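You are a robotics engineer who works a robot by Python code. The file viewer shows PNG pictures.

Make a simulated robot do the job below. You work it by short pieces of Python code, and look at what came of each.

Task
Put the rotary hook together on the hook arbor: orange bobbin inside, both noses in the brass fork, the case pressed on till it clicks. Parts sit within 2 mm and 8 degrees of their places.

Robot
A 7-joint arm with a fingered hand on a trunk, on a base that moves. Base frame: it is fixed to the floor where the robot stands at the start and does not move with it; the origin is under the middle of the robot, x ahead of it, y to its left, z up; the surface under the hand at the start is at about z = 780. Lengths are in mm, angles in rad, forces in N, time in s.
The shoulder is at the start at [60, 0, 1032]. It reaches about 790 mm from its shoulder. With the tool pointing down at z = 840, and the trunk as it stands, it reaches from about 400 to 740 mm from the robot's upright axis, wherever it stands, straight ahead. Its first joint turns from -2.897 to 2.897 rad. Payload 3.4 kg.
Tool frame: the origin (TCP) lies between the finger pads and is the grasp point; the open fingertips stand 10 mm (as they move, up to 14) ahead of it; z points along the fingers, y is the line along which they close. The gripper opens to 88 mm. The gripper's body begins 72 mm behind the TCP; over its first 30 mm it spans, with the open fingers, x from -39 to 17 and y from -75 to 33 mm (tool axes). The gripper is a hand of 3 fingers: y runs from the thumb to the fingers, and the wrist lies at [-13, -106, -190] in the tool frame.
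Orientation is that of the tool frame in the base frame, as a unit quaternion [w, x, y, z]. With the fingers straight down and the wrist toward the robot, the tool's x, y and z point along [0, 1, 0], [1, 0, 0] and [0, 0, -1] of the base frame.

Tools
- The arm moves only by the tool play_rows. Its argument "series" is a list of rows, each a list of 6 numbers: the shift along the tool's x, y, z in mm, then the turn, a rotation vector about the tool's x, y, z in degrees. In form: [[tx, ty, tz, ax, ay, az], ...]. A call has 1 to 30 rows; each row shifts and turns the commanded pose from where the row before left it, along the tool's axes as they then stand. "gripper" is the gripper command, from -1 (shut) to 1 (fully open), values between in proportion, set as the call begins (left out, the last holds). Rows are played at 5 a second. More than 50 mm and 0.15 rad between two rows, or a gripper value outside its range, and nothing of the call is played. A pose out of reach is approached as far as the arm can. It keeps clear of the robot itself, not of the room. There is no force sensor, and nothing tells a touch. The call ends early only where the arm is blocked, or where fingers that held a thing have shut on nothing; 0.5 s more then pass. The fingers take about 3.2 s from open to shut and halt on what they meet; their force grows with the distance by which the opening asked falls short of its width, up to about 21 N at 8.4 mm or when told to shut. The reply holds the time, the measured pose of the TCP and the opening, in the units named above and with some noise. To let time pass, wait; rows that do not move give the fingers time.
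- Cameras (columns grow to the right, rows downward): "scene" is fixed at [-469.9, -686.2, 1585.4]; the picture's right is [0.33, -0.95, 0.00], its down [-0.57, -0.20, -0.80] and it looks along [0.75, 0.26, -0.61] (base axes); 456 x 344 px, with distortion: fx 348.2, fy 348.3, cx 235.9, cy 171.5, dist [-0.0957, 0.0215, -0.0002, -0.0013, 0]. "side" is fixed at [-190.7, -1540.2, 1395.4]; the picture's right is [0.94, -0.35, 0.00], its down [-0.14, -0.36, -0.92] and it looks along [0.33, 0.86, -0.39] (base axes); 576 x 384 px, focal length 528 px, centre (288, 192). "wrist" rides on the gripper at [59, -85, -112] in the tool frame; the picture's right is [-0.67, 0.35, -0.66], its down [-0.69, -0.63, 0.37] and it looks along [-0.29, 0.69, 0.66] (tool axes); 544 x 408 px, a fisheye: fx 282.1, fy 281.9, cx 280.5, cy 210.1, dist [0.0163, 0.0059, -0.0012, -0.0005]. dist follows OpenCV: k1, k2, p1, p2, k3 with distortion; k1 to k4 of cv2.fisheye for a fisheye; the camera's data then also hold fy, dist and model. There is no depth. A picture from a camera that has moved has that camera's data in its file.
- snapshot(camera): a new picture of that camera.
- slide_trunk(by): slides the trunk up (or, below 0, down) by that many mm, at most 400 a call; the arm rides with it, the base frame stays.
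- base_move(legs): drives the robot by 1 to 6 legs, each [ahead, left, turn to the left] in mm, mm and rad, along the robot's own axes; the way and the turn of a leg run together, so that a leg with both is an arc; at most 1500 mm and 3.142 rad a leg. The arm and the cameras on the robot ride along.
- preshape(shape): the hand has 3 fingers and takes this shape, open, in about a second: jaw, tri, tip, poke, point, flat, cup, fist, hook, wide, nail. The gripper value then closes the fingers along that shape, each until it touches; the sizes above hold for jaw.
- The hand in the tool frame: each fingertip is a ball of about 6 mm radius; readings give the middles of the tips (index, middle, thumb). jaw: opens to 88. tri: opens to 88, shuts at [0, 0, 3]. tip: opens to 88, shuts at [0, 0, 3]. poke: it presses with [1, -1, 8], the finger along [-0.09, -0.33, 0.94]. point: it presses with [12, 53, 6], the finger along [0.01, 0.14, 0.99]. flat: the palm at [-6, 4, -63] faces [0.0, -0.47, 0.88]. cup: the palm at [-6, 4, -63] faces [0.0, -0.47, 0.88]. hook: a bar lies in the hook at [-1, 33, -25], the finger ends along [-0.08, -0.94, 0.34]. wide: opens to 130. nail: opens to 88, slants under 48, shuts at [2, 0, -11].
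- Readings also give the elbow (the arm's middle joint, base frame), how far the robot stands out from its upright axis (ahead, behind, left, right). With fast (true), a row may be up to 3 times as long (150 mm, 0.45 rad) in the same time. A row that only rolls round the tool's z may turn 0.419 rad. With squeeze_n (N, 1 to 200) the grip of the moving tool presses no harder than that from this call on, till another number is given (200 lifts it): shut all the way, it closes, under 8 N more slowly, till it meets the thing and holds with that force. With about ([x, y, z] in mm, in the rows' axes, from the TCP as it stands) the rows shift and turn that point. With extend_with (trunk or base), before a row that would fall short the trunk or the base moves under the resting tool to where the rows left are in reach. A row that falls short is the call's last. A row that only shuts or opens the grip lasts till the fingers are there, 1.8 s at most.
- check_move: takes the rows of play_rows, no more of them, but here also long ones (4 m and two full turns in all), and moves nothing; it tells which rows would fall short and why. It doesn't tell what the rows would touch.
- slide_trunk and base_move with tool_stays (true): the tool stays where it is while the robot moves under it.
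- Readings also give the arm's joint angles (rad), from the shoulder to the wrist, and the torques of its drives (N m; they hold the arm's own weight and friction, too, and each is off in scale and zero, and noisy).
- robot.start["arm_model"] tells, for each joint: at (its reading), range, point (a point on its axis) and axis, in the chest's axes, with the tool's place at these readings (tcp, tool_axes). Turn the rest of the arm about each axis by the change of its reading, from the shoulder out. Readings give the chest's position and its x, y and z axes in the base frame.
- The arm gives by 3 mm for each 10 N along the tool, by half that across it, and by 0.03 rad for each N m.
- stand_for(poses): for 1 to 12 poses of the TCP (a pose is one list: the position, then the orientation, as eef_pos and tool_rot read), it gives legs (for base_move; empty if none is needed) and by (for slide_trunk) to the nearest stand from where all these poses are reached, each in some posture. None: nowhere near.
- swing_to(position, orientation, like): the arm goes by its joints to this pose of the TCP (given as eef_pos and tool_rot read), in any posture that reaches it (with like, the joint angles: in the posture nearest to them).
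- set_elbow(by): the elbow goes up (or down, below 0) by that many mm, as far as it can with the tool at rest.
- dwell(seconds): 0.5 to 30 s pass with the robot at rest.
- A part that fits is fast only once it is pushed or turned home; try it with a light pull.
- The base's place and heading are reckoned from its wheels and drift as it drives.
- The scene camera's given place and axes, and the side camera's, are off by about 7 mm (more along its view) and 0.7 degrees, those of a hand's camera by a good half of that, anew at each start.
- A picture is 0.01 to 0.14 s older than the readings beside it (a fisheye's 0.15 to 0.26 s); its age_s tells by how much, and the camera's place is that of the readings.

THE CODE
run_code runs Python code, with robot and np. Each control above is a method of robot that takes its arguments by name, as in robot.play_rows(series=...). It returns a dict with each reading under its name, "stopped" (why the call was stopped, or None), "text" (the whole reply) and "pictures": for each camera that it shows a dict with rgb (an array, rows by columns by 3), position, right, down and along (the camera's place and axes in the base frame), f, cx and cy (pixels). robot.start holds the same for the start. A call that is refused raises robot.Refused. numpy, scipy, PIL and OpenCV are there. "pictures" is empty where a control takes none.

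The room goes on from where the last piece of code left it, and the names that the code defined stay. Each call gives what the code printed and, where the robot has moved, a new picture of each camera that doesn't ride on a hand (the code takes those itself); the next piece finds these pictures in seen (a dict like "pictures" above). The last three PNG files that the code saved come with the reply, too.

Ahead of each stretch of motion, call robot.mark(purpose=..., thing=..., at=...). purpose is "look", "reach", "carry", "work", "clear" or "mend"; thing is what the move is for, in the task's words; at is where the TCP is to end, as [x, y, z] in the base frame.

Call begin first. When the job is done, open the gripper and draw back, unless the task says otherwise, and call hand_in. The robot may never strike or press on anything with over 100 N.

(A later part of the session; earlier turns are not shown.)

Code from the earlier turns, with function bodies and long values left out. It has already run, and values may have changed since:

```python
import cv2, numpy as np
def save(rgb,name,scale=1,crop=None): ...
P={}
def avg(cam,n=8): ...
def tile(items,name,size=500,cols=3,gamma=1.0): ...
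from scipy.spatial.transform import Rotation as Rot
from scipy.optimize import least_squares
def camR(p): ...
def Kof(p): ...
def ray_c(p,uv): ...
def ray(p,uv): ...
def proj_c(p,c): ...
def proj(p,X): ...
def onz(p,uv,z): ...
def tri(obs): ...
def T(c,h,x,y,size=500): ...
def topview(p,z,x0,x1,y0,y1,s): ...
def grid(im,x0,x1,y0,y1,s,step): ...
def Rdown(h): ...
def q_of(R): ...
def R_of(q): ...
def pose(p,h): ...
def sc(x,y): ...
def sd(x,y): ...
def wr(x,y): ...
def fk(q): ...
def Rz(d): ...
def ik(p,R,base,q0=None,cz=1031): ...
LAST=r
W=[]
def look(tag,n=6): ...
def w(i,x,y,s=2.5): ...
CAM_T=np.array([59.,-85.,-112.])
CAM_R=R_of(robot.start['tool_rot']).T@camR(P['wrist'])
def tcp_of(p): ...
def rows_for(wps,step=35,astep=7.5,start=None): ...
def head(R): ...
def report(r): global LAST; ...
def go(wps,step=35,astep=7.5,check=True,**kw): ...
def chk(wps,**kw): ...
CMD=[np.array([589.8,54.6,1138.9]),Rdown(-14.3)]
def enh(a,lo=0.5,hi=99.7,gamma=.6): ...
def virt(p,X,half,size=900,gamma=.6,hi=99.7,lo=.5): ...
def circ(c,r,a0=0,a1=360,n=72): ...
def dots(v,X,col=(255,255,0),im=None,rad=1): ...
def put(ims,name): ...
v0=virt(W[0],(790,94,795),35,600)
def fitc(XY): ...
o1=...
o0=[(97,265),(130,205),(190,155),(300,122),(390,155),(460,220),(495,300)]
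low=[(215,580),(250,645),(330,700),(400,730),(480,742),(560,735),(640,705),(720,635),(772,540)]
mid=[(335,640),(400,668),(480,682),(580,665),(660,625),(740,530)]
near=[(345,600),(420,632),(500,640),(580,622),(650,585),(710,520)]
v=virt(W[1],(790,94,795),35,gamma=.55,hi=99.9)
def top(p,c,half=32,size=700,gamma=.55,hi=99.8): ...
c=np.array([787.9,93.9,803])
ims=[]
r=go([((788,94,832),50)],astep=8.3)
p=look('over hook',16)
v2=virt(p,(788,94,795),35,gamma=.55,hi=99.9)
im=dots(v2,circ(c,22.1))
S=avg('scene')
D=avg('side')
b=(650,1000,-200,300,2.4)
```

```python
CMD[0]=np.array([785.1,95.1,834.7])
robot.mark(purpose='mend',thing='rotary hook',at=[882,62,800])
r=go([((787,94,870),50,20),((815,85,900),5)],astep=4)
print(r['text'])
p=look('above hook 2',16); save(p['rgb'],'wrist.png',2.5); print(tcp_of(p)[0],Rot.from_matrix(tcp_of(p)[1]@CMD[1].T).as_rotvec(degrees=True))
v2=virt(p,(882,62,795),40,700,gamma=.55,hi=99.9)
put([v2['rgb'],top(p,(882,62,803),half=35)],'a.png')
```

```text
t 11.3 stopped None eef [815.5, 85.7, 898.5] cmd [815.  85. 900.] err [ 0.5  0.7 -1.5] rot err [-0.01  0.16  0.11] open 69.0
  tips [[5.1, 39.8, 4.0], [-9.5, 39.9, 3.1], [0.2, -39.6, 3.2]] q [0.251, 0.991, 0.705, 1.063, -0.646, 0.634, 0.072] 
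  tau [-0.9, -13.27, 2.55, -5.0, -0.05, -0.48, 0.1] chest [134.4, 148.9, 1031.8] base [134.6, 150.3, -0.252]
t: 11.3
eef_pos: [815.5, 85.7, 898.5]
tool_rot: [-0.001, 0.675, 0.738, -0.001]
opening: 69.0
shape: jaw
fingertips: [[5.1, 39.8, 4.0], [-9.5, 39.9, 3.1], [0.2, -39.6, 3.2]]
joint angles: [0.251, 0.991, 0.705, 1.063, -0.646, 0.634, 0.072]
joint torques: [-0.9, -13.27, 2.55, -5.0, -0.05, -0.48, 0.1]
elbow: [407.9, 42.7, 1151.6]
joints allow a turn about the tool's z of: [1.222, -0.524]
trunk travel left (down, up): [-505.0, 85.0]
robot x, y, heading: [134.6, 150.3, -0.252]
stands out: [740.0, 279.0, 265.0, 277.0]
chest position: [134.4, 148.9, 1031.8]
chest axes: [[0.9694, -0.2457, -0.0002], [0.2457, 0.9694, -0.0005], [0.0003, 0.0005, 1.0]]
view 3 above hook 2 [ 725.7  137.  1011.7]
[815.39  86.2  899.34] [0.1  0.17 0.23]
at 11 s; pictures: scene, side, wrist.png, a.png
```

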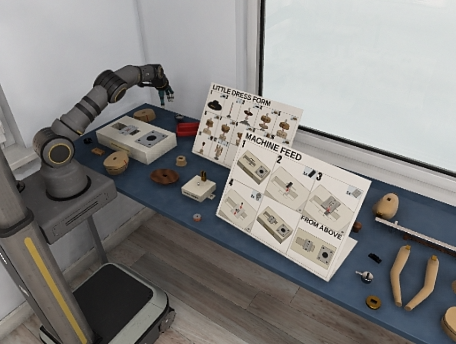

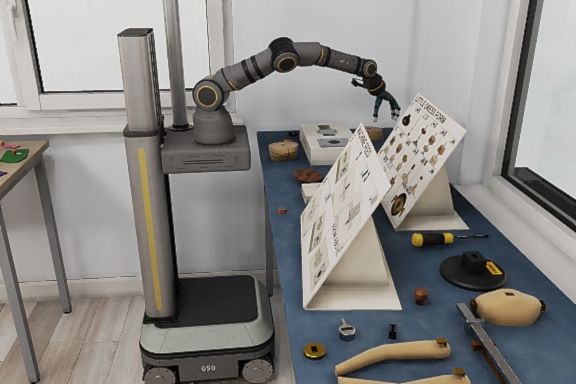

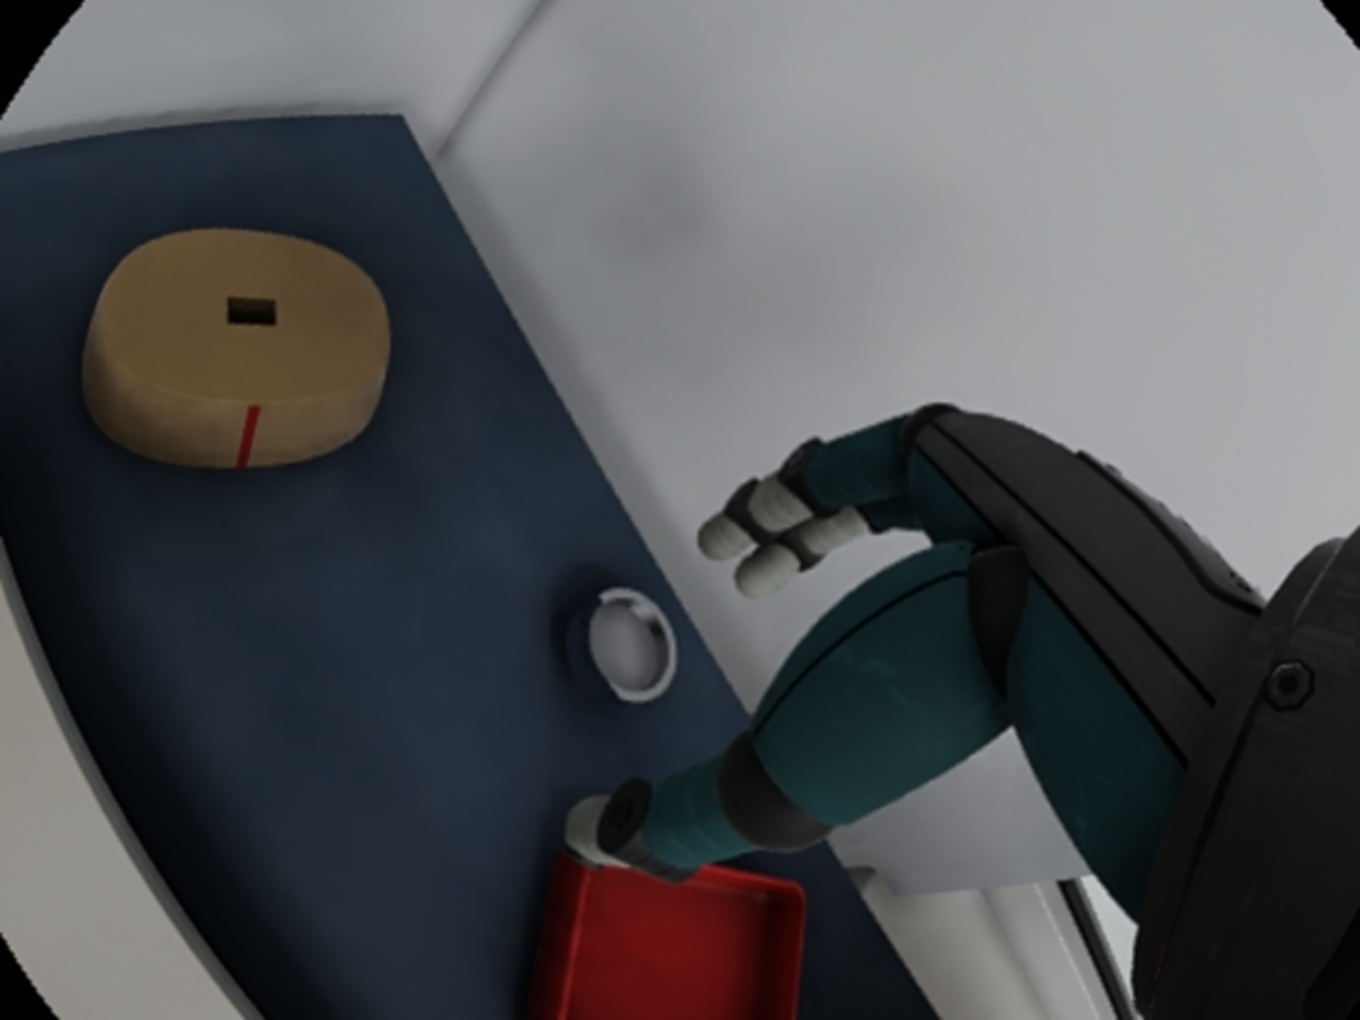

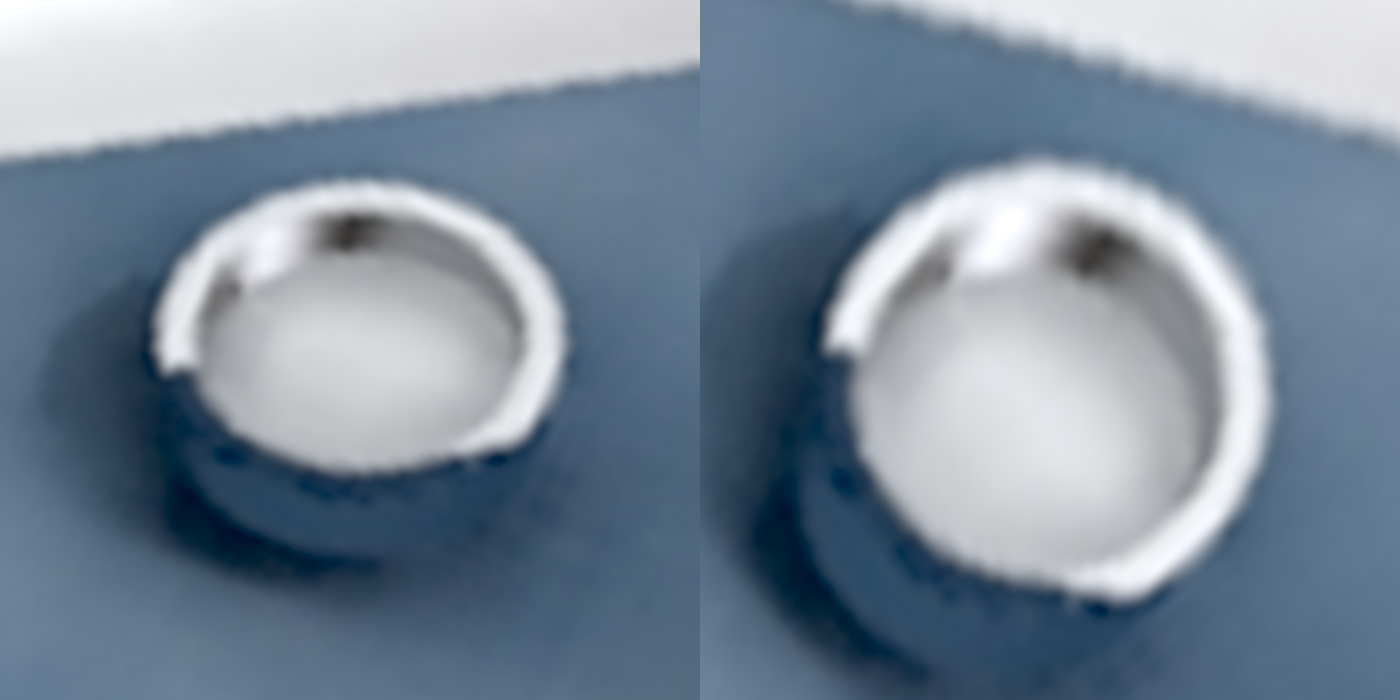

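```python
v3=virt(W[3],(879,62.5,795),35,900,gamma=.5,hi=80); put(v3['rgb'],'a.png')
o3=[(157,345),(170,280),(215,222),(280,190),(350,178),(430,190),(500,228),(550,285),(567,345),(553,405)]
print(fitc(onz(v2,o3,803)))
c3=np.r_[fitc(onz(v2,o3,803))[:2],803]; c1=np.r_[fitc(onz(v,o1,803))[:2],803]
near3=[(200,385),(235,432),(290,462),(360,472),(420,462)]
low3=[(180,465),(220,515),(280,545),(350,556)]
mid3=[(195,425),(228,455),(315,487),(375,490)]
for nm,a,b in [('near',near,near3),('mid',mid,mid3),('low',low,low3)]:
    for z in range(803,783,-3):
        print(nm,z,np.linalg.norm(onz(v,a,z)[:,:2]-c1[:2],axis=1).round(1),np.linalg.norm(onz(v2,b,z)[:,:2]-c3[:2],axis=1).round(1))
```

```text
[878.15  62.67  22.8    0.34]
near 803 [18.8 19.2 19.4 19.4 19.5 19.6] [18.9 19.3 19.3 19.2 19. ]
near 800 [17.6 17.8 18.  18.1 18.5 19.2] [18.4 17.9 17.4 17.  17. ]
near 797 [16.5 16.4 16.6 16.9 17.7 18.9] [18.1 16.7 15.5 14.8 15. ]
near 794 [15.4 15.  15.2 15.7 16.9 18.7] [18.1 15.7 13.7 12.7 13.2]
near 791 [14.4 13.7 13.8 14.6 16.2 18.7] [18.4 14.9 12.  10.5 11.4]
near 788 [13.5 12.4 12.4 13.5 15.6 18.8] [19.  14.5 10.5  8.4  9.8]
near 785 [12.7 11.1 11.  12.5 15.2 19. ] [19.9 14.5  9.3  6.2  8.5]
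mid 803 [21.9 22.2 22.6 22.5 22.4 21.9] [21.9 22.  21.6 21.6]
mid 800 [20.7 20.9 21.3 21.3 21.4 21.6] [20.9 20.5 19.6 19.4]
mid 797 [19.6 19.6 19.9 20.  20.5 21.3] [20.1 19.1 17.5 17.3]
mid 794 [18.5 18.3 18.6 18.8 19.6 21.1] [19.4 17.9 15.5 15.2]
mid 791 [17.4 17.1 17.2 17.7 18.8 21.1] [19.1 16.9 13.5 13.1]
mid 788 [16.4 15.8 15.9 16.5 18.1 21.2] [19.  16.1 11.6 11. ]
mid 785 [15.5 14.5 14.5 15.4 17.5 21.4] [19.1 15.6  9.7  8.9]
low 803 [24.  25.6 26.2 26.9 27.3 27.3 27.  25.7 24.4] [26.4 28.7 29.6 29.8]
low 800 [23.3 24.7 25.1 25.7 26.  26.1 25.9 24.9 24. ] [25.2 27.  27.7 27.8]
low 797 [22.8 23.8 23.9 24.4 24.7 24.9 24.8 24.2 23.8] [24.  25.4 25.8 25.8]
low 794 [22.3 23.  22.8 23.2 23.4 23.7 23.8 23.5 23.7] [23.1 23.9 24.  23.8]
low 791 [21.9 22.3 21.7 21.9 22.1 22.5 22.8 22.9 23.7] [22.3 22.5 22.1 21.8]
low 788 [21.6 21.6 20.7 20.7 20.9 21.3 21.8 22.4 23.8] [21.7 21.2 20.3 19.8]
low 785 [21.5 21.  19.6 19.5 19.6 20.1 20.9 22.  24. ] [21.3 20.  18.6 17.8]
at 11 s; pictures: a.png
```

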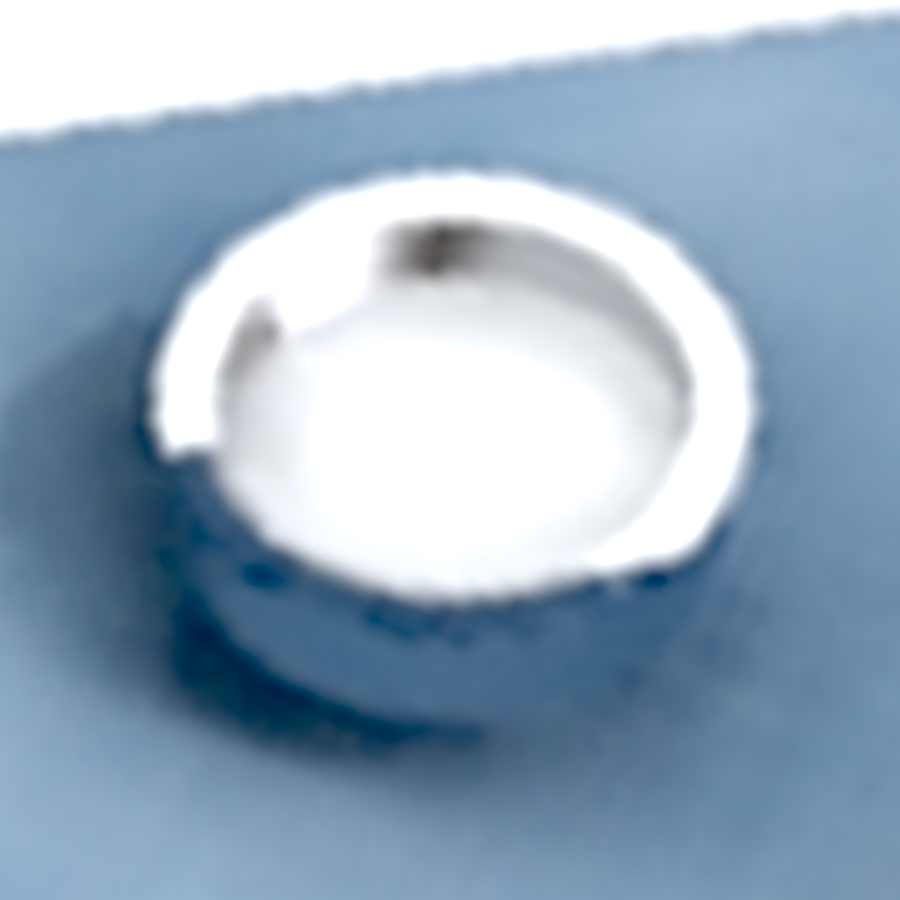

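```python
def toolcam(p,dT=np.zeros(3),dR=np.zeros(3)):
    # camera in a frame: X=tool y, Y=tool x, Z=-tool z (upright copy of the tool frame)
    M=np.array([[0,1,0],[1,0,0],[0,0,-1.]]); R=M@Rot.from_rotvec(dR,degrees=True).as_matrix()@CAM_R
    q=dict(p); q['position']=M@(CAM_T+dT); q['right'],q['down'],q['along']=R.T; return q
def up(t): t=np.array(t,float); return t[...,[1,0,2]]*[1,1,-1]
def ball(v,X,r,im,col=(255,255,0)):
    u=proj(v,X)[0]; cv2.circle(im,(int(u[0]*16),int(u[1]*16)),int(16*r*v['f']/np.linalg.norm(X-v['position'])),col,1,cv2.LINE_AA,4)
rows=[]
for p in (W[0],W[3]):
    tc=toolcam(p); tips=up(p['tips']); ims=[]
    for X in (tips[:2].mean(0),tips[2]):
        vv=virt(tc,X+[0,0,5],22,600); im=vv['rgb'].copy()
        for t in tips: ball(vv,t,6,im)
        ims.append(im)
    rows.append(np.hstack(ims))
put(np.vstack(rows),'a.png')
```

```text
at 11 s; pictures: a.png
```

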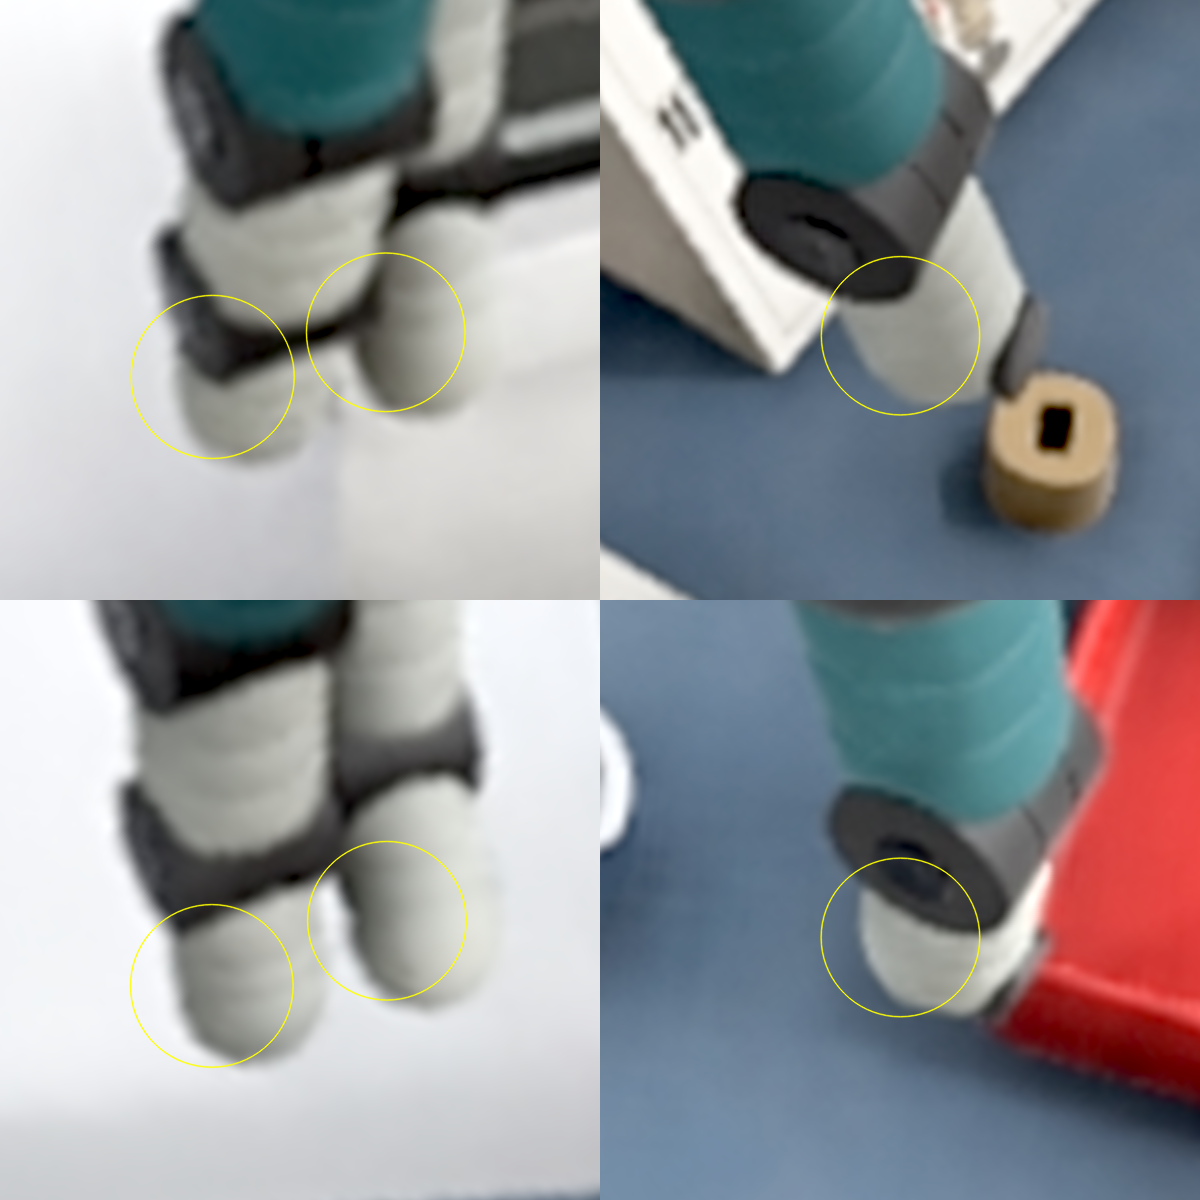

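```python
def back(vv,uv): # virtual pixel -> source pixel
    p=vv['src']; return proj_c(p,ray(vv,uv)@camR(p))
TIPOBS=[]
for p,obs in ((W[0],[(252,388),(428,342),(340,335)]),(W[3],[(254,392),(428,335),(345,335)])):
    tc=toolcam(p); tips=up(p['tips'])
    for k in range(3):
        vv=virt(tc,(tips[:2].mean(0) if k<2 else tips[2])+[0,0,5],22,600)
        TIPOBS.append((np.array(p['tips'][k]),back(vv,obs[k])[0],1.0 if k<2 else 2.0))
F0={'tcorner':[(0,285,184),(2,840,294),(3,402,114)],
 'stripeT':[(0,287,366),(1,106,500),(2,677,329),(3,254,405)],
 'slotA':[(1,47,399),(2,722,301),(3,276,325)],
 'bedL':[(0,158,366),(2,524,68)],
 'bedR':[(0,503,711),(1,930,964)],
 'plateA':[(0,186,513),(2,252,124)],
 'plateB':[(0,249,579),(2,113,295)]}
FEAT={k:{i:np.array(w(i,x,y)[1]) for i,x,y in o} for k,o in F0.items()}
def showfeat(keys,name,h=8,size=240,cols=6,only=None):
    ts=[]
    for k in keys:
        for i,uv in FEAT[k].items():
            if only is not None and i not in only: continue
            t=(np.arange(size)-size/2)*2*h/size; U,V=np.meshgrid((uv[0]+t).astype(np.float32),(uv[1]+t).astype(np.float32))
            a=enh(cv2.remap(W[i]['f32'].astype(np.float32),U,V,cv2.INTER_LANCZOS4),gamma=1.0)
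            cv2.drawMarker(a,(size//2,size//2),(0,255,0),cv2.MARKER_CROSS,14,1); cv2.putText(a,f'{k} {i}',(3,14),0,.5,(0,255,0),1); ts.append(a)
    while len(ts)%cols: ts.append(np.zeros_like(ts[0]))
    put(np.vstack([np.hstack(ts[i:i+cols]) for i in range(0,len(ts),cols)]),name)
showfeat(FEAT,'a.png')
```

```text
at 11 s; pictures: a.png
```

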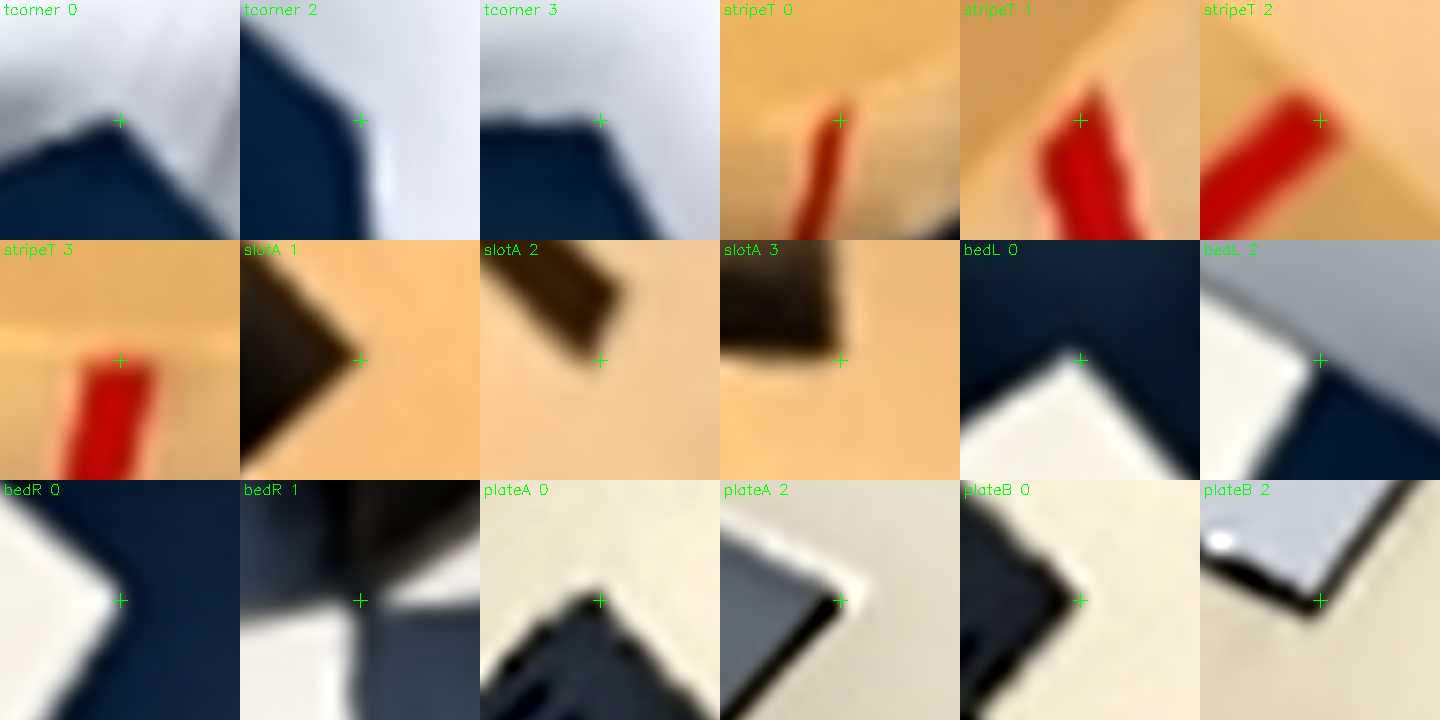

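```python
def nudge(k,i,dx,dy,h=8,size=240): FEAT[k][i]=FEAT[k][i]+np.array([dx,dy])*2*h/size
for a in [('tcorner',0,-5,-7),('tcorner',2,2,-3),('tcorner',3,-3,1),('stripeT',0,-2,-15),('stripeT',1,-14,-4),('stripeT',2,3,-8),('stripeT',3,0,-1),('slotA',1,2,-2),('slotA',2,-8,10),('slotA',3,2,1),('bedL',0,-6,-13),('bedL',2,0,0),('bedR',0,4,-3),('bedR',1,-2,3),('plateA',0,-3,-12),('plateA',2,10,-10),('plateB',0,-1,-3),('plateB',2,-8,8)]: nudge(*a)
for p in W: p['stand']=0
def vpose(p):
    t,R=tcp_of(p); R2=R_of(p['q']); Rm=Rot.from_matrix([R,R2]).mean().as_matrix(); return (t+p['eef'])/2,Rm
SIG={}; ZT={'tcorner'}
def bundle(views=None,sp=0.5,sr=0.12,verbose=True):
    global CAL,VP,XF,ZTAB
    keys=[k for k in FEAT if len(FEAT[k])>=2]; vs=sorted({i for k in keys for i in FEAT[k]}); ns=max(W[i]['stand'] for i in vs)
    X0=np.array([tri([(W[i],uv) for i,uv in FEAT[k].items()])[0] for k in keys]); VP0={i:vpose(W[i]) for i in vs}
    def unpack(x):
        dT,dR,zt=x[:3],x[3:6],x[6]; e=x[7:7+6*len(vs)].reshape(-1,6); o=7+6*len(vs); st=np.vstack([np.zeros(3),x[o:o+3*ns].reshape(-1,3)]); X=X0+x[o+3*ns:].reshape(-1,3)
        return dT,dR,zt,e,st,X
    def poses(x):
        dT,dR,zt,e,st,X=unpack(x); out={}
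        for j,i in enumerate(vs):
            t,R=VP0[i]; s=st[W[i]['stand']]; Rs=Rz(s[2]); o=np.array([150,150,0.])
            out[i]=(Rs@(t+e[j,:3]-o)+o+[s[0],s[1],0],Rs@Rot.from_rotvec(e[j,3:],degrees=True).as_matrix()@R)
        return out
    def f(x,detail=False):
        dT,dR,zt,e,st,X=unpack(x); CR=Rot.from_rotvec(dR,degrees=True).as_matrix()@CAM_R; CT=CAM_T+dT; ps=poses(x)
        res=[dT/2.5,dR/0.3,(e[:,:3]/sp).ravel(),(e[:,3:]/sr).ravel(),(st/[5,5,.5]).ravel(),[zt/4]]; det={}
        for n,(t,uv,s) in enumerate(TIPOBS):
            d=proj_c(W[0],((t-CT)@CR)[None])[0]-uv; res.append(d/s); det['tip',n]=d
        for k,Xk in zip(keys,X):
            if k in ZT: res.append([(Xk[2]-780-zt)/.3])
            for i,uv in FEAT[k].items():
                t,R=ps[i]; d=proj_c(W[0],(((Xk-t)@R-CT)@CR)[None])[0]-uv; res.append(d/SIG.get(k,.4)); det[k,i]=d
        return det if detail else np.concatenate(res)
    s=least_squares(f,np.zeros(7+6*len(vs)+3*ns+3*len(keys)),loss='soft_l1',f_scale=2)
    dT,dR,zt,e,st,X=unpack(s.x); C=np.linalg.inv(s.jac.T@s.jac); CAL=(dT,dR); VP=poses(s.x); XF=dict(zip(keys,X)); ZTAB=780+zt
    print('dT',dT,'dR',dR,'ztab',ZTAB,'sd',np.sqrt(np.diag(C))[:7],'cost',s.cost,'stands',st[1:])
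    if verbose:
        for j,i in enumerate(vs): print(' view',i,e[j])
        det=f(s.x,True)
        for k in ['tip']+keys: print(' ',k,XF.get(k,''),{i:tuple(float(a) for a in d.round(1)) for (kk,i),d in det.items() if kk==k})
def cam(i,pose=None):
    p=dict(W[i]); t,R=pose if pose is not None else vpose(W[i])
    p['position']=t+R@(CAM_T+CAL[0]); p['right'],p['down'],p['along']=(R@Rot.from_rotvec(CAL[1],degrees=True).as_matrix()@CAM_R).T; return p
FEAT['hook0']={0:proj(W[0],np.r_[fitc(onz(v0,o0,803))[:2],803])[0],1:proj(W[1],c1)[0]}
bundle()
for z in (800,802,804): print(z,fitc(onz(cam(3,VP[3]),back(v2,o3),z)),fitc(onz(cam(1,VP[1]),back(v,o1),z)))
```

```text
dT [ 2.66  1.88 -0.4 ] dR [-0.   -0.13  0.06] ztab 781.0624350347787 sd [0.69 0.67 0.81 0.16 0.18 0.22 2.19] cost 8.146695358546506 stands []
 view 0 [ 0.06 -0.25  0.05 -0.09 -0.05 -0.07]
 view 1 [-0.28  0.22 -0.12  0.02  0.01 -0.01]
 view 2 [ 0.64 -0.36  0.11 -0.01  0.01 -0.12]
 view 3 [-0.35  0.38 -0.06  0.03  0.04  0.15]
  tip  {0: (-0.1, -0.1), 1: (-0.4, -0.5), 2: (1.4, -0.6), 3: (-0.7, -0.2), 4: (0.2, -0.6), 5: (0.3, -1.2)}
  tcorner [1007.24  333.13  781.07] {0: (0.3, -0.0), 2: (-0.0, 0.2), 3: (-0.3, -0.1)}
  stripeT [823.33 211.52 815.49] {0: (-0.2, 0.1), 1: (-0.2, 0.2), 2: (0.3, 0.1), 3: (0.2, -0.0)}
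  slotA [846.32 231.14 816.81] {1: (0.1, -0.2), 2: (-0.1, 0.0), 3: (-0.3, 0.0)}
  bedL [750.93 276.55 840.08] {0: (-0.1, 0.1), 2: (0.1, 0.0)}
  bedR [669.11 -26.96 842.7 ] {0: (0.1, -0.0), 1: (-0.0, 0.0)}
  plateA [680.75 204.43 841.07] {0: (0.0, -0.1), 2: (-0.0, 0.0)}
  plateB [666.03 151.09 840.67] {0: (0.0, 0.1), 2: (0.0, -0.0)}
  hook0 [790.49  95.18 803.07] {0: (0.2, -0.1), 1: (-0.1, 0.1)}
800 [881.7   63.92  23.13   0.34] [791.16  93.47  22.48   0.19]
802 [880.24  64.64  22.92   0.33] [790.74  94.54  22.24   0.19]
804 [878.78  65.36  22.7    0.33] [790.32  95.62  21.99   0.19]
at 11 s; pictures: none, as the robot has not moved
```

```python
robot.mark(purpose='mend',thing='rotary hook',at=[880,65,801])
def basego(legs,**kw):
    b0=np.array(LAST['robot x, y, heading']); r=robot.base_move(legs=legs,**kw); b1=np.array(r['robot x, y, heading'])
    Rs=Rz(np.degrees(b1[2]-b0[2])); CMD[0]=Rs@(CMD[0]-[b0[0],b0[1],0])+[b1[0],b1[1],0]; CMD[1]=Rs@CMD[1]; report(r); return r
CMD[0]=vpose(W[3])[0]
r=basego([[45,0,0]]); STAND=1
_look=look
def look(tag,n=16):
    p=_look(tag,n); p['stand']=STAND; p['cmd']=(CMD[0].copy(),CMD[1].copy()); t,R=vpose(p); print('pose',t,'-cmd',t-CMD[0],Rot.from_matrix(R@CMD[1].T).as_rotvec(degrees=True)); return len(W)-1
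chk([((880,66,850),-15),((880,66,800),-15)],step=15,astep=3)
```

```text
t 12.5 stopped None eef [860.0, 73.5, 899.0] cmd [857.85  71.35 898.92] err [2.15 2.15 0.08] rot err [-0.01  0.16 -0.06] open 69.0
  tips [[5.1, 39.8, 4.0], [-9.5, 39.9, 3.1], [0.2, -39.6, 3.2]] q [0.25, 0.991, 0.703, 1.063, -0.648, 0.634, 0.072] 
  tau [-0.49, -12.67, 2.81, -5.02, 0.05, -0.39, 0.06] chest [178.1, 136.9, 1031.6] base [177.0, 135.7, -0.252]
11 every row is in reach
fingertips at the last pose, as now bent (base frame): [[921.0, 63.0, 795.0], [918.0, 49.0, 796.0], [843.0, 79.0, 796.0]]
at 12 s; pictures: scene, side
```

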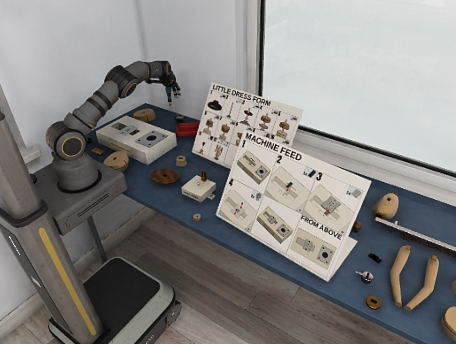

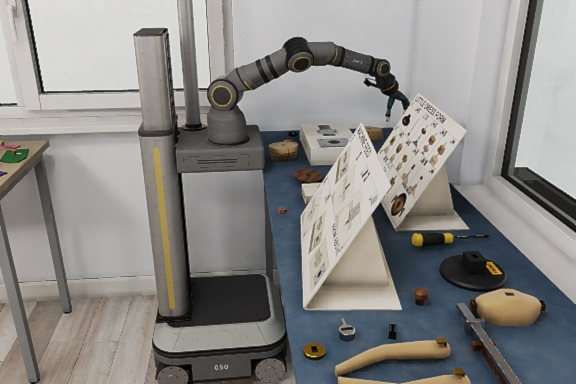

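```python
i=look('after roll'); CMD[0]=(vpose(W[i])[0]+[859.2,73.9,898.9])/2
r=go([((878,66,865),-10),((880,66,835),-10)],step=10,astep=3)
i=look('over hook 2'); save(W[i]['rgb'],'wrist.png',2.5)
vv=virt(cam(i),(880,65,797),35,gamma=.55,hi=99.9)
put(dots(vv,circ((879.7,64.9,802.7),22.2)),'a.png')
```

```text
view 4 after roll [ 770.   124.6 1011.1]
pose [859.74  73.52 898.85] -cmd [ 1.9   2.17 -0.08] [0.02 0.2  0.04]
t 14.7 stopped None eef [880.0, 65.3, 834.2] cmd [880.  66. 835.] err [ 0.  -0.7 -0.8] rot err [ 0.16 -0.01  0.02] open 69.0
  tips [[5.1, 39.8, 4.0], [-9.5, 39.9, 3.1], [0.2, -39.6, 3.2]] q [0.061, 1.114, 0.447, 0.944, -0.723, 0.552, 0.452] 
  tau [-0.7, -13.37, 1.47, -5.5, -0.08, -0.47, 0.08] chest [177.9, 137.0, 1031.6] base [176.9, 135.7, -0.252]
view 5 over hook 2 [806.  136.1 947.6]
pose [879.86  64.55 834.8 ] -cmd [-0.14 -1.45 -0.2 ] [ 0.17 -0.01  0.1 ]
at 15 s; pictures: scene, side, wrist.png, a.png
```

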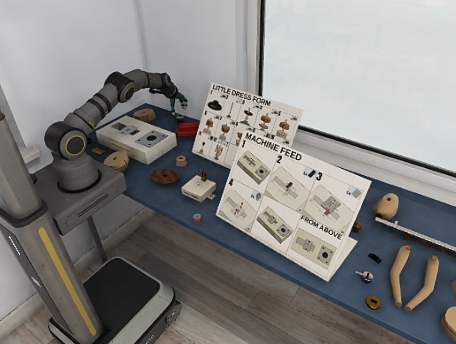

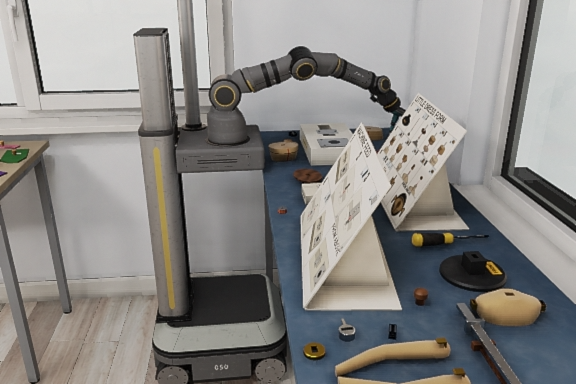

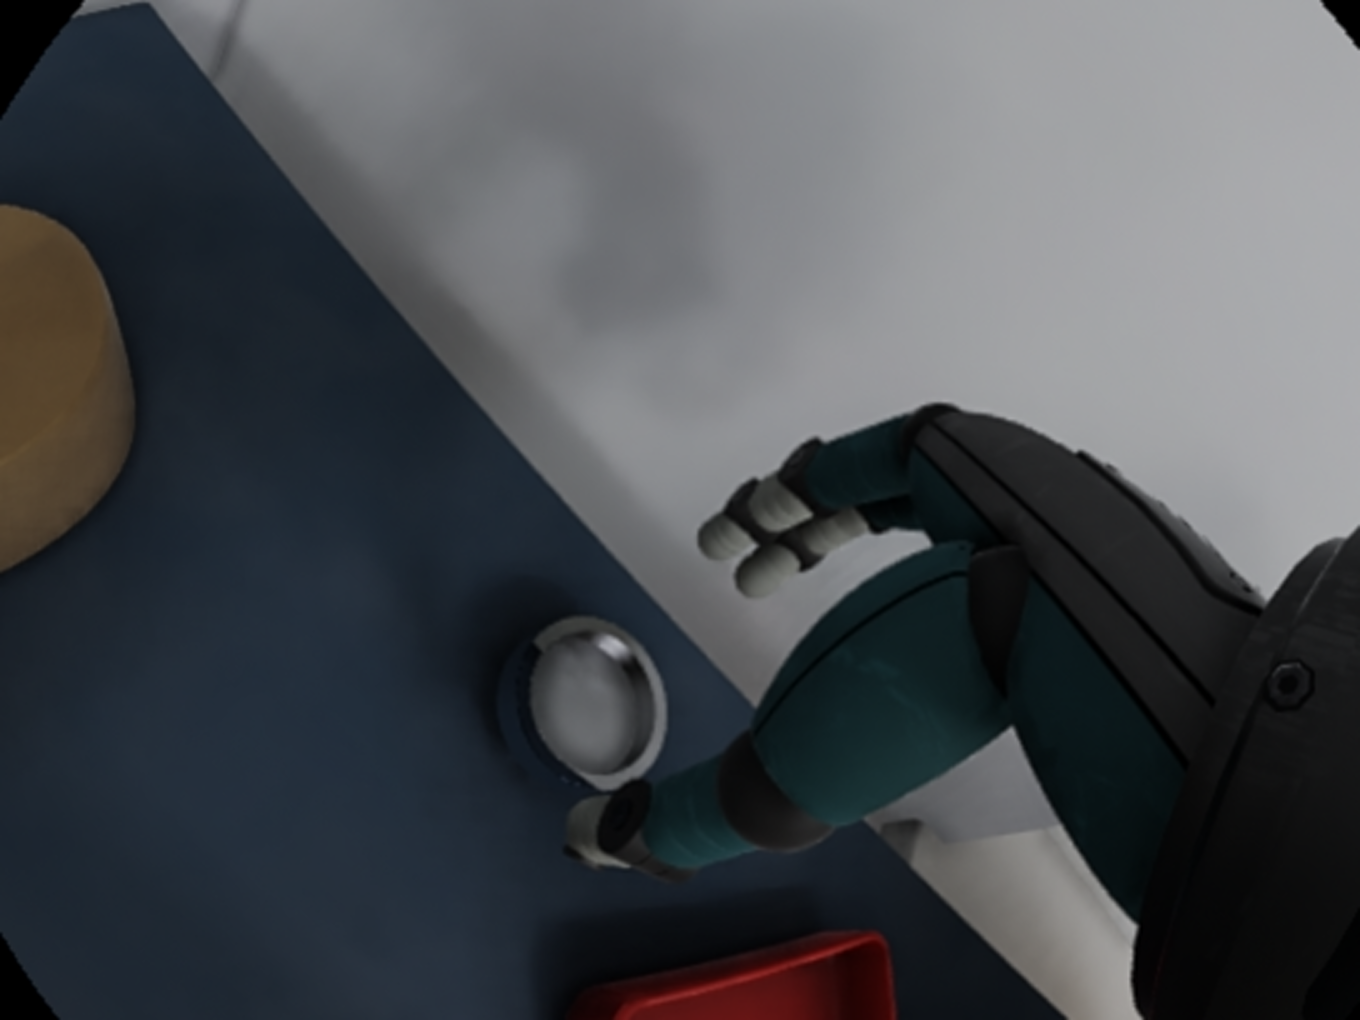

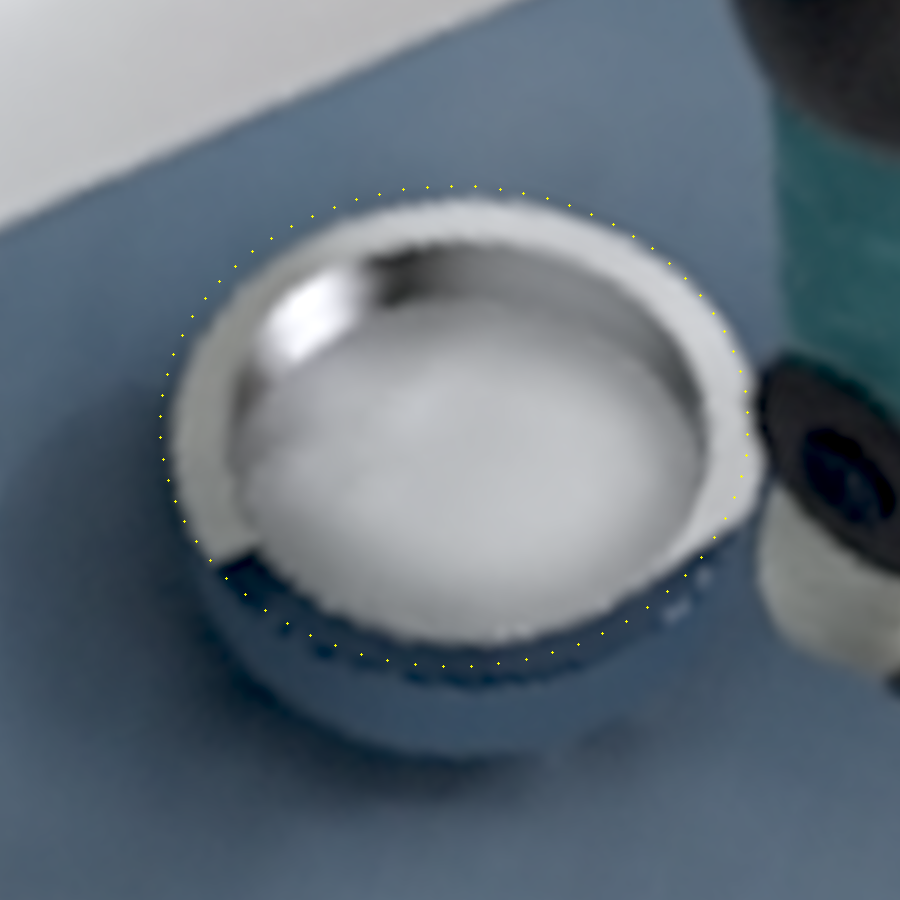

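```python
from scipy.ndimage import map_coordinates, gaussian_filter1d
def edges(p,X,srch=3.0,sign=0,chan=None,closed=False):
    # X: ordered 3D points along a curve; returns sub-pixel edge points and strengths
    uv=proj(p,X); tg=np.gradient(uv,axis=0); tg/=np.linalg.norm(tg,axis=1)[:,None]; nr=np.c_[-tg[:,1],tg[:,0]]
    s=np.arange(-srch-1.5,srch+1.51,.1); Q=uv[:,None,:]+s[None,:,None]*nr[:,None,:]
    g=p['f32']@(np.array(chan) if chan is not None else np.ones(3)/3)
    pr=map_coordinates(g,[Q[...,1],Q[...,0]],order=3,mode='nearest'); d=gaussian_filter1d(pr,4,axis=1,order=1)*10
    m=np.abs(d) if sign==0 else d*sign; m[:,np.abs(s)>srch]=-1e9; k=m.argmax(1)
    return uv+s[k][:,None]*nr, m[np.arange(len(k)),k]
pc=cam(5); e,st=edges(pc,circ((878.4,65,802.7),22.2,-125,70,40)); print(fitc(onz(pc,e,802.7)))
e,st=edges(pc,circ((878.4,65,802.7),19,90,165,20)); print(np.linalg.norm(onz(pc,e,802.7)[:,:2]-[878.4,65],axis=1))
robot.mark(purpose='reach',thing='rotary hook',at=[878.5,66.5,800.5])
r=go([((878.6,66.8,812),-10,8),((878.6,66.8,800.6),-10,4)],gripper=0.3)
i=look('round hook'); 
vv=virt(cam(i),(878.4,65,797),45,gamma=.55,hi=99.9)
put(dots(vv,circ((878.4,65,802.7),22.2)),'a.png')
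pc=cam(i); e,st=edges(pc,circ((878.4,65,802.7),22.2,-100,70,40)); print(fitc(onz(pc,e,802.7)))
```

```text
[877.84  65.35  22.06   0.1 ]
[18.94 18.94 18.94 19.39 19.07 19.07 19.   19.   19.13 19.13 19.2  19.13 19.34 19.34 19.2  19.2  19.2  19.2  19.2  19.39]
t 16.6 stopped None eef [878.8, 66.1, 801.6] cmd [878.6  66.8 800.6] err [ 0.2 -0.7  1. ] rot err [ 0.16 -0.01  0.02] open 58.3
  tips [[4.6, 33.5, 3.9], [-8.3, 34.8, 3.6], [0.4, -35.0, 2.9]] q [0.04, 1.166, 0.405, 0.948, -0.738, 0.487, 0.489] 
  tau [-0.86, -13.55, 1.38, -5.48, -0.08, -0.34, 0.1] chest [177.9, 137.0, 1031.6] base [176.9, 135.7, -0.252]
view 6 round hook [804.3 139.5 913.9]
pose [878.4   66.67 801.63] -cmd [-0.2  -0.13  1.03] [0.16 0.01 0.13]
[879.81  65.42  21.29   0.48]
at 17 s; pictures: scene, side, a.png
```

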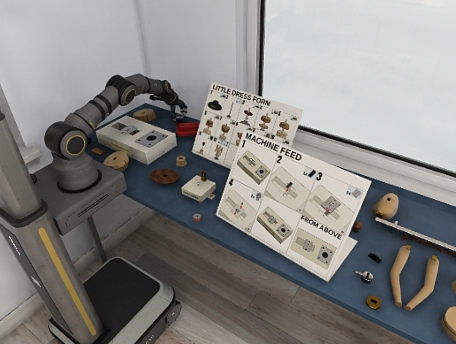

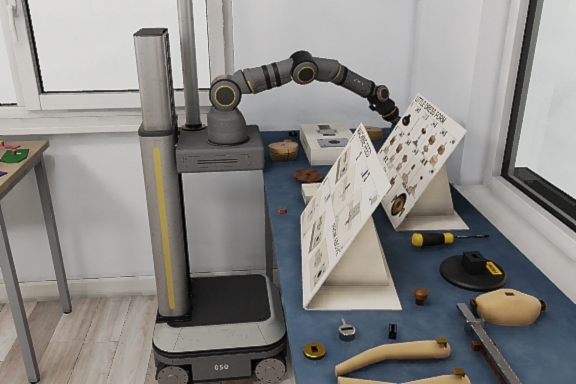

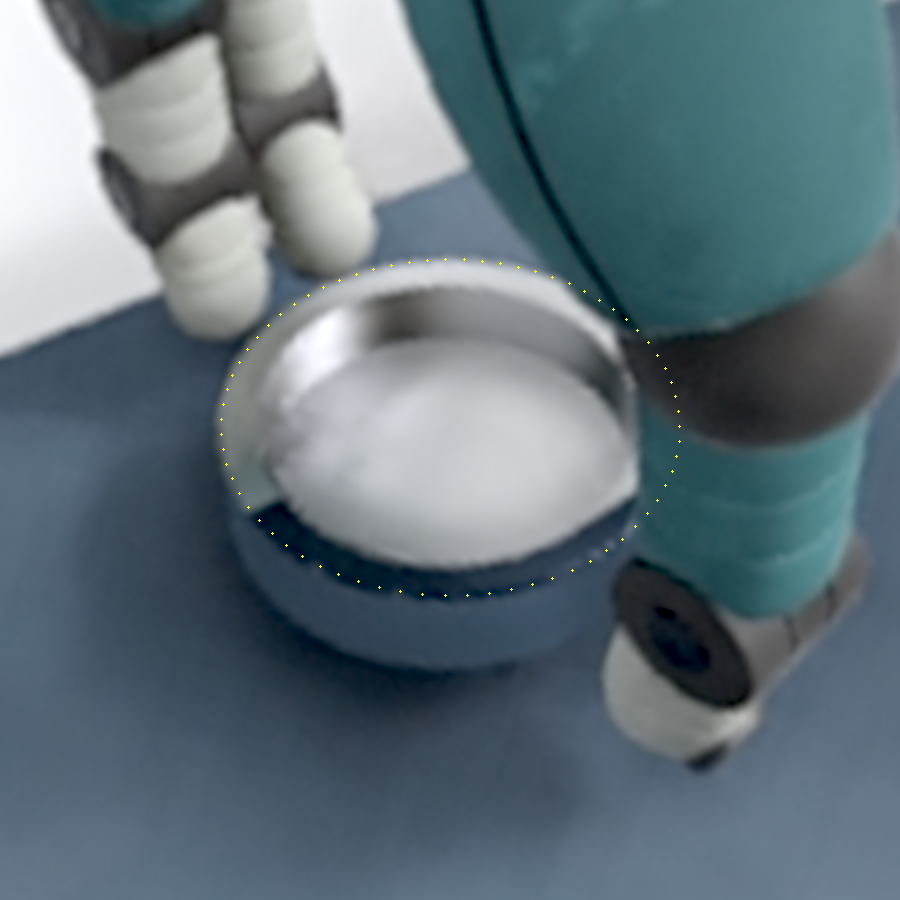

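```python
def grip(g,n=1,**kw):
    r=robot.play_rows(series=[[0,0,0,0,0,0]]*n,gripper=g,**kw); report(r); return r
r=grip(-1,squeeze_n=12)
i=look('hook gripped')
vv=virt(cam(i),(878.4,65,797),45,gamma=.55,hi=99.9)
put(dots(vv,circ((878.4,65,802.7),22.2)),'a.png')
```

```text
t 18.3 stopped None eef [879.1, 66.4, 801.4] cmd [878.6  66.8 800.6] err [ 0.5 -0.4  0.8] rot err [ 0.16 -0.01  0.02] open 36.3
  tips [[4.5, 22.7, 3.5], [-9.1, 22.8, 2.8], [0.2, -26.8, 2.0]] q [0.038, 1.168, 0.403, 0.946, -0.738, 0.487, 0.489] 
  tau [-0.53, -13.94, 1.73, -5.27, 0.0, -0.31, 0.05] chest [177.9, 137.0, 1031.6] base [176.9, 135.7, -0.252]
view 7 hook gripped [804.4 139.7 913.6]
pose [878.62  66.92 801.39] -cmd [0.02 0.12 0.79] [ 0.16 -0.    0.13]
at 18 s; pictures: scene, side, a.png
```

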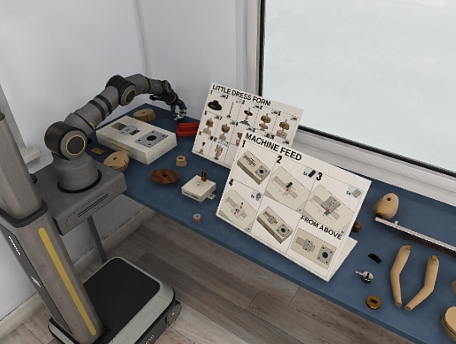

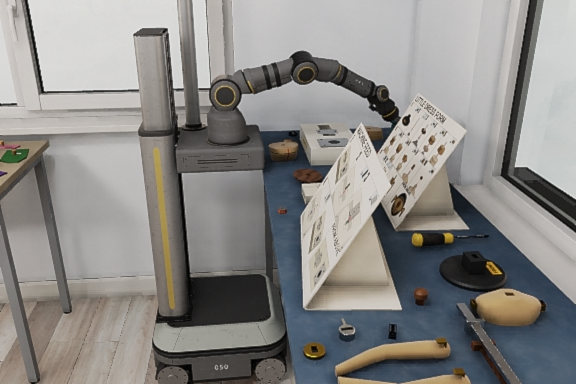

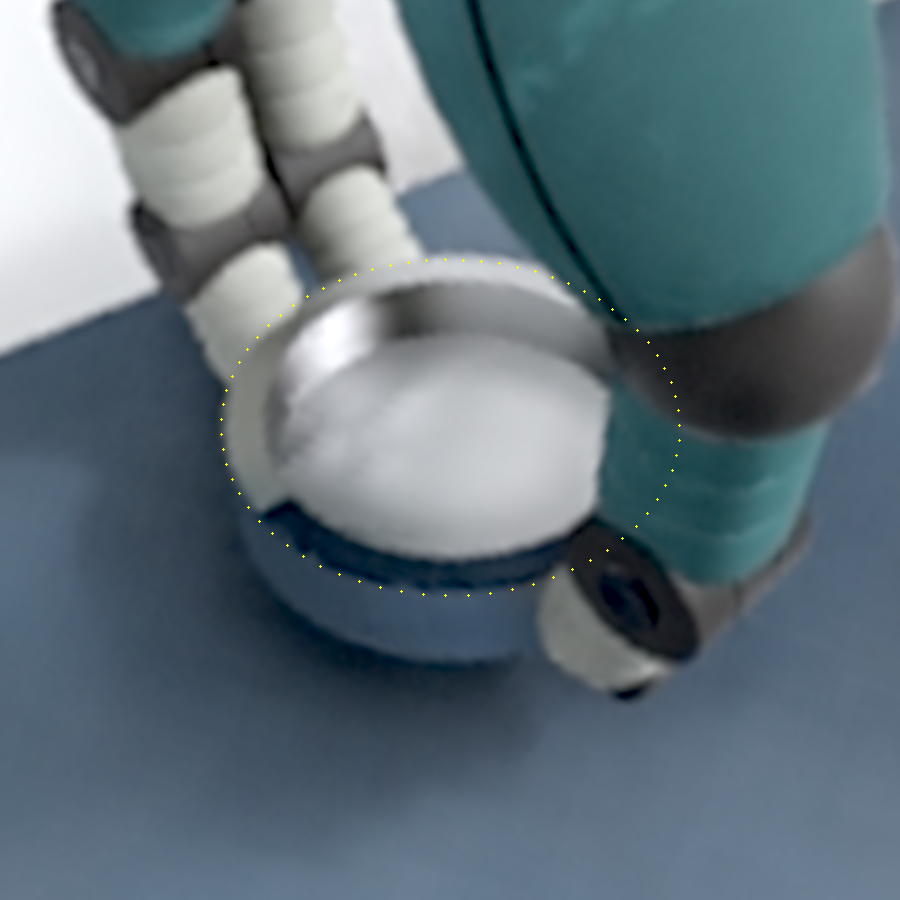

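```python
from scipy.interpolate import PchipInterpolator
def smooth(pts,n,ease=.6):
    # pts: (x,y,z,heading) from the present command; returns n way points on a smooth eased curve
    h0=head(CMD[1]); A=np.array([np.r_[CMD[0],h0]]+[list(q) for q in pts],float)
    d=np.r_[0,np.cumsum(np.linalg.norm(np.diff(A,axis=0)*[1,1,1,4],axis=1))]; f=PchipInterpolator(d,A)
    u=np.linspace(0,1,n+1)[1:]; u=u-ease*np.sin(2*np.pi*u)/(2*np.pi); B=f(u*d[-1])
    D=np.diff(np.vstack([A[0],B]),axis=0); print('max step',np.linalg.norm(D[:,:3],axis=1).max(),np.abs(D[:,3]).max())
    return [(b[:3],float(b[3]),49) for b in B]
wp=smooth([(876,67,845,-10),(800,75,920,-22),(600,15,935,-58),(412,-235,905,-105)],28)
chk(wp)
robot.mark(purpose='carry',thing='rotary hook',at=[405,-245,830])
r=go(wp); print(r['elbow'])
i=look('arbor high'); save(W[i]['rgb'],'wrist.png',2.5)
vv=virt(cam(i),(405,-245,815),70,gamma=.8,hi=99.9); put(vv['rgb'],'a.png')
```

```text
max step 38.39262337552817 6.563058716107335
28 every row is in reach
fingertips at the last pose, as now bent (base frame): [[411.0, -259.0, 903.0], [398.0, -255.0, 903.0], [419.0, -209.0, 904.0]]
t 25.3 stopped None eef [409.2, -235.2, 907.6] cmd [ 412. -235.  905.] err [-2.8 -0.2  2.6] rot err [-0.24 -0.08  0.3 ] open 35.1
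  tips [[4.1, 22.2, 3.5], [-8.0, 22.4, 3.0], [0.0, -27.9, 2.7]] q [0.37, 0.127, -0.314, 2.213, -0.934, 0.581, 1.648] 
  tau [-0.89, -6.52, -0.3, -4.84, -0.31, 0.1, 0.1] chest [178.0, 137.0, 1031.5] base [176.9, 135.7, -0.252]
[281.8, 75.0, 1287.2]
view 8 arbor high [ 487.1 -166.  1020.1]
pose [ 408.98 -234.55  907.94] -cmd [-3.02  0.45  2.94] [-0.26 -0.09  0.34]
at 25 s; pictures: scene, side, wrist.png, a.png
```

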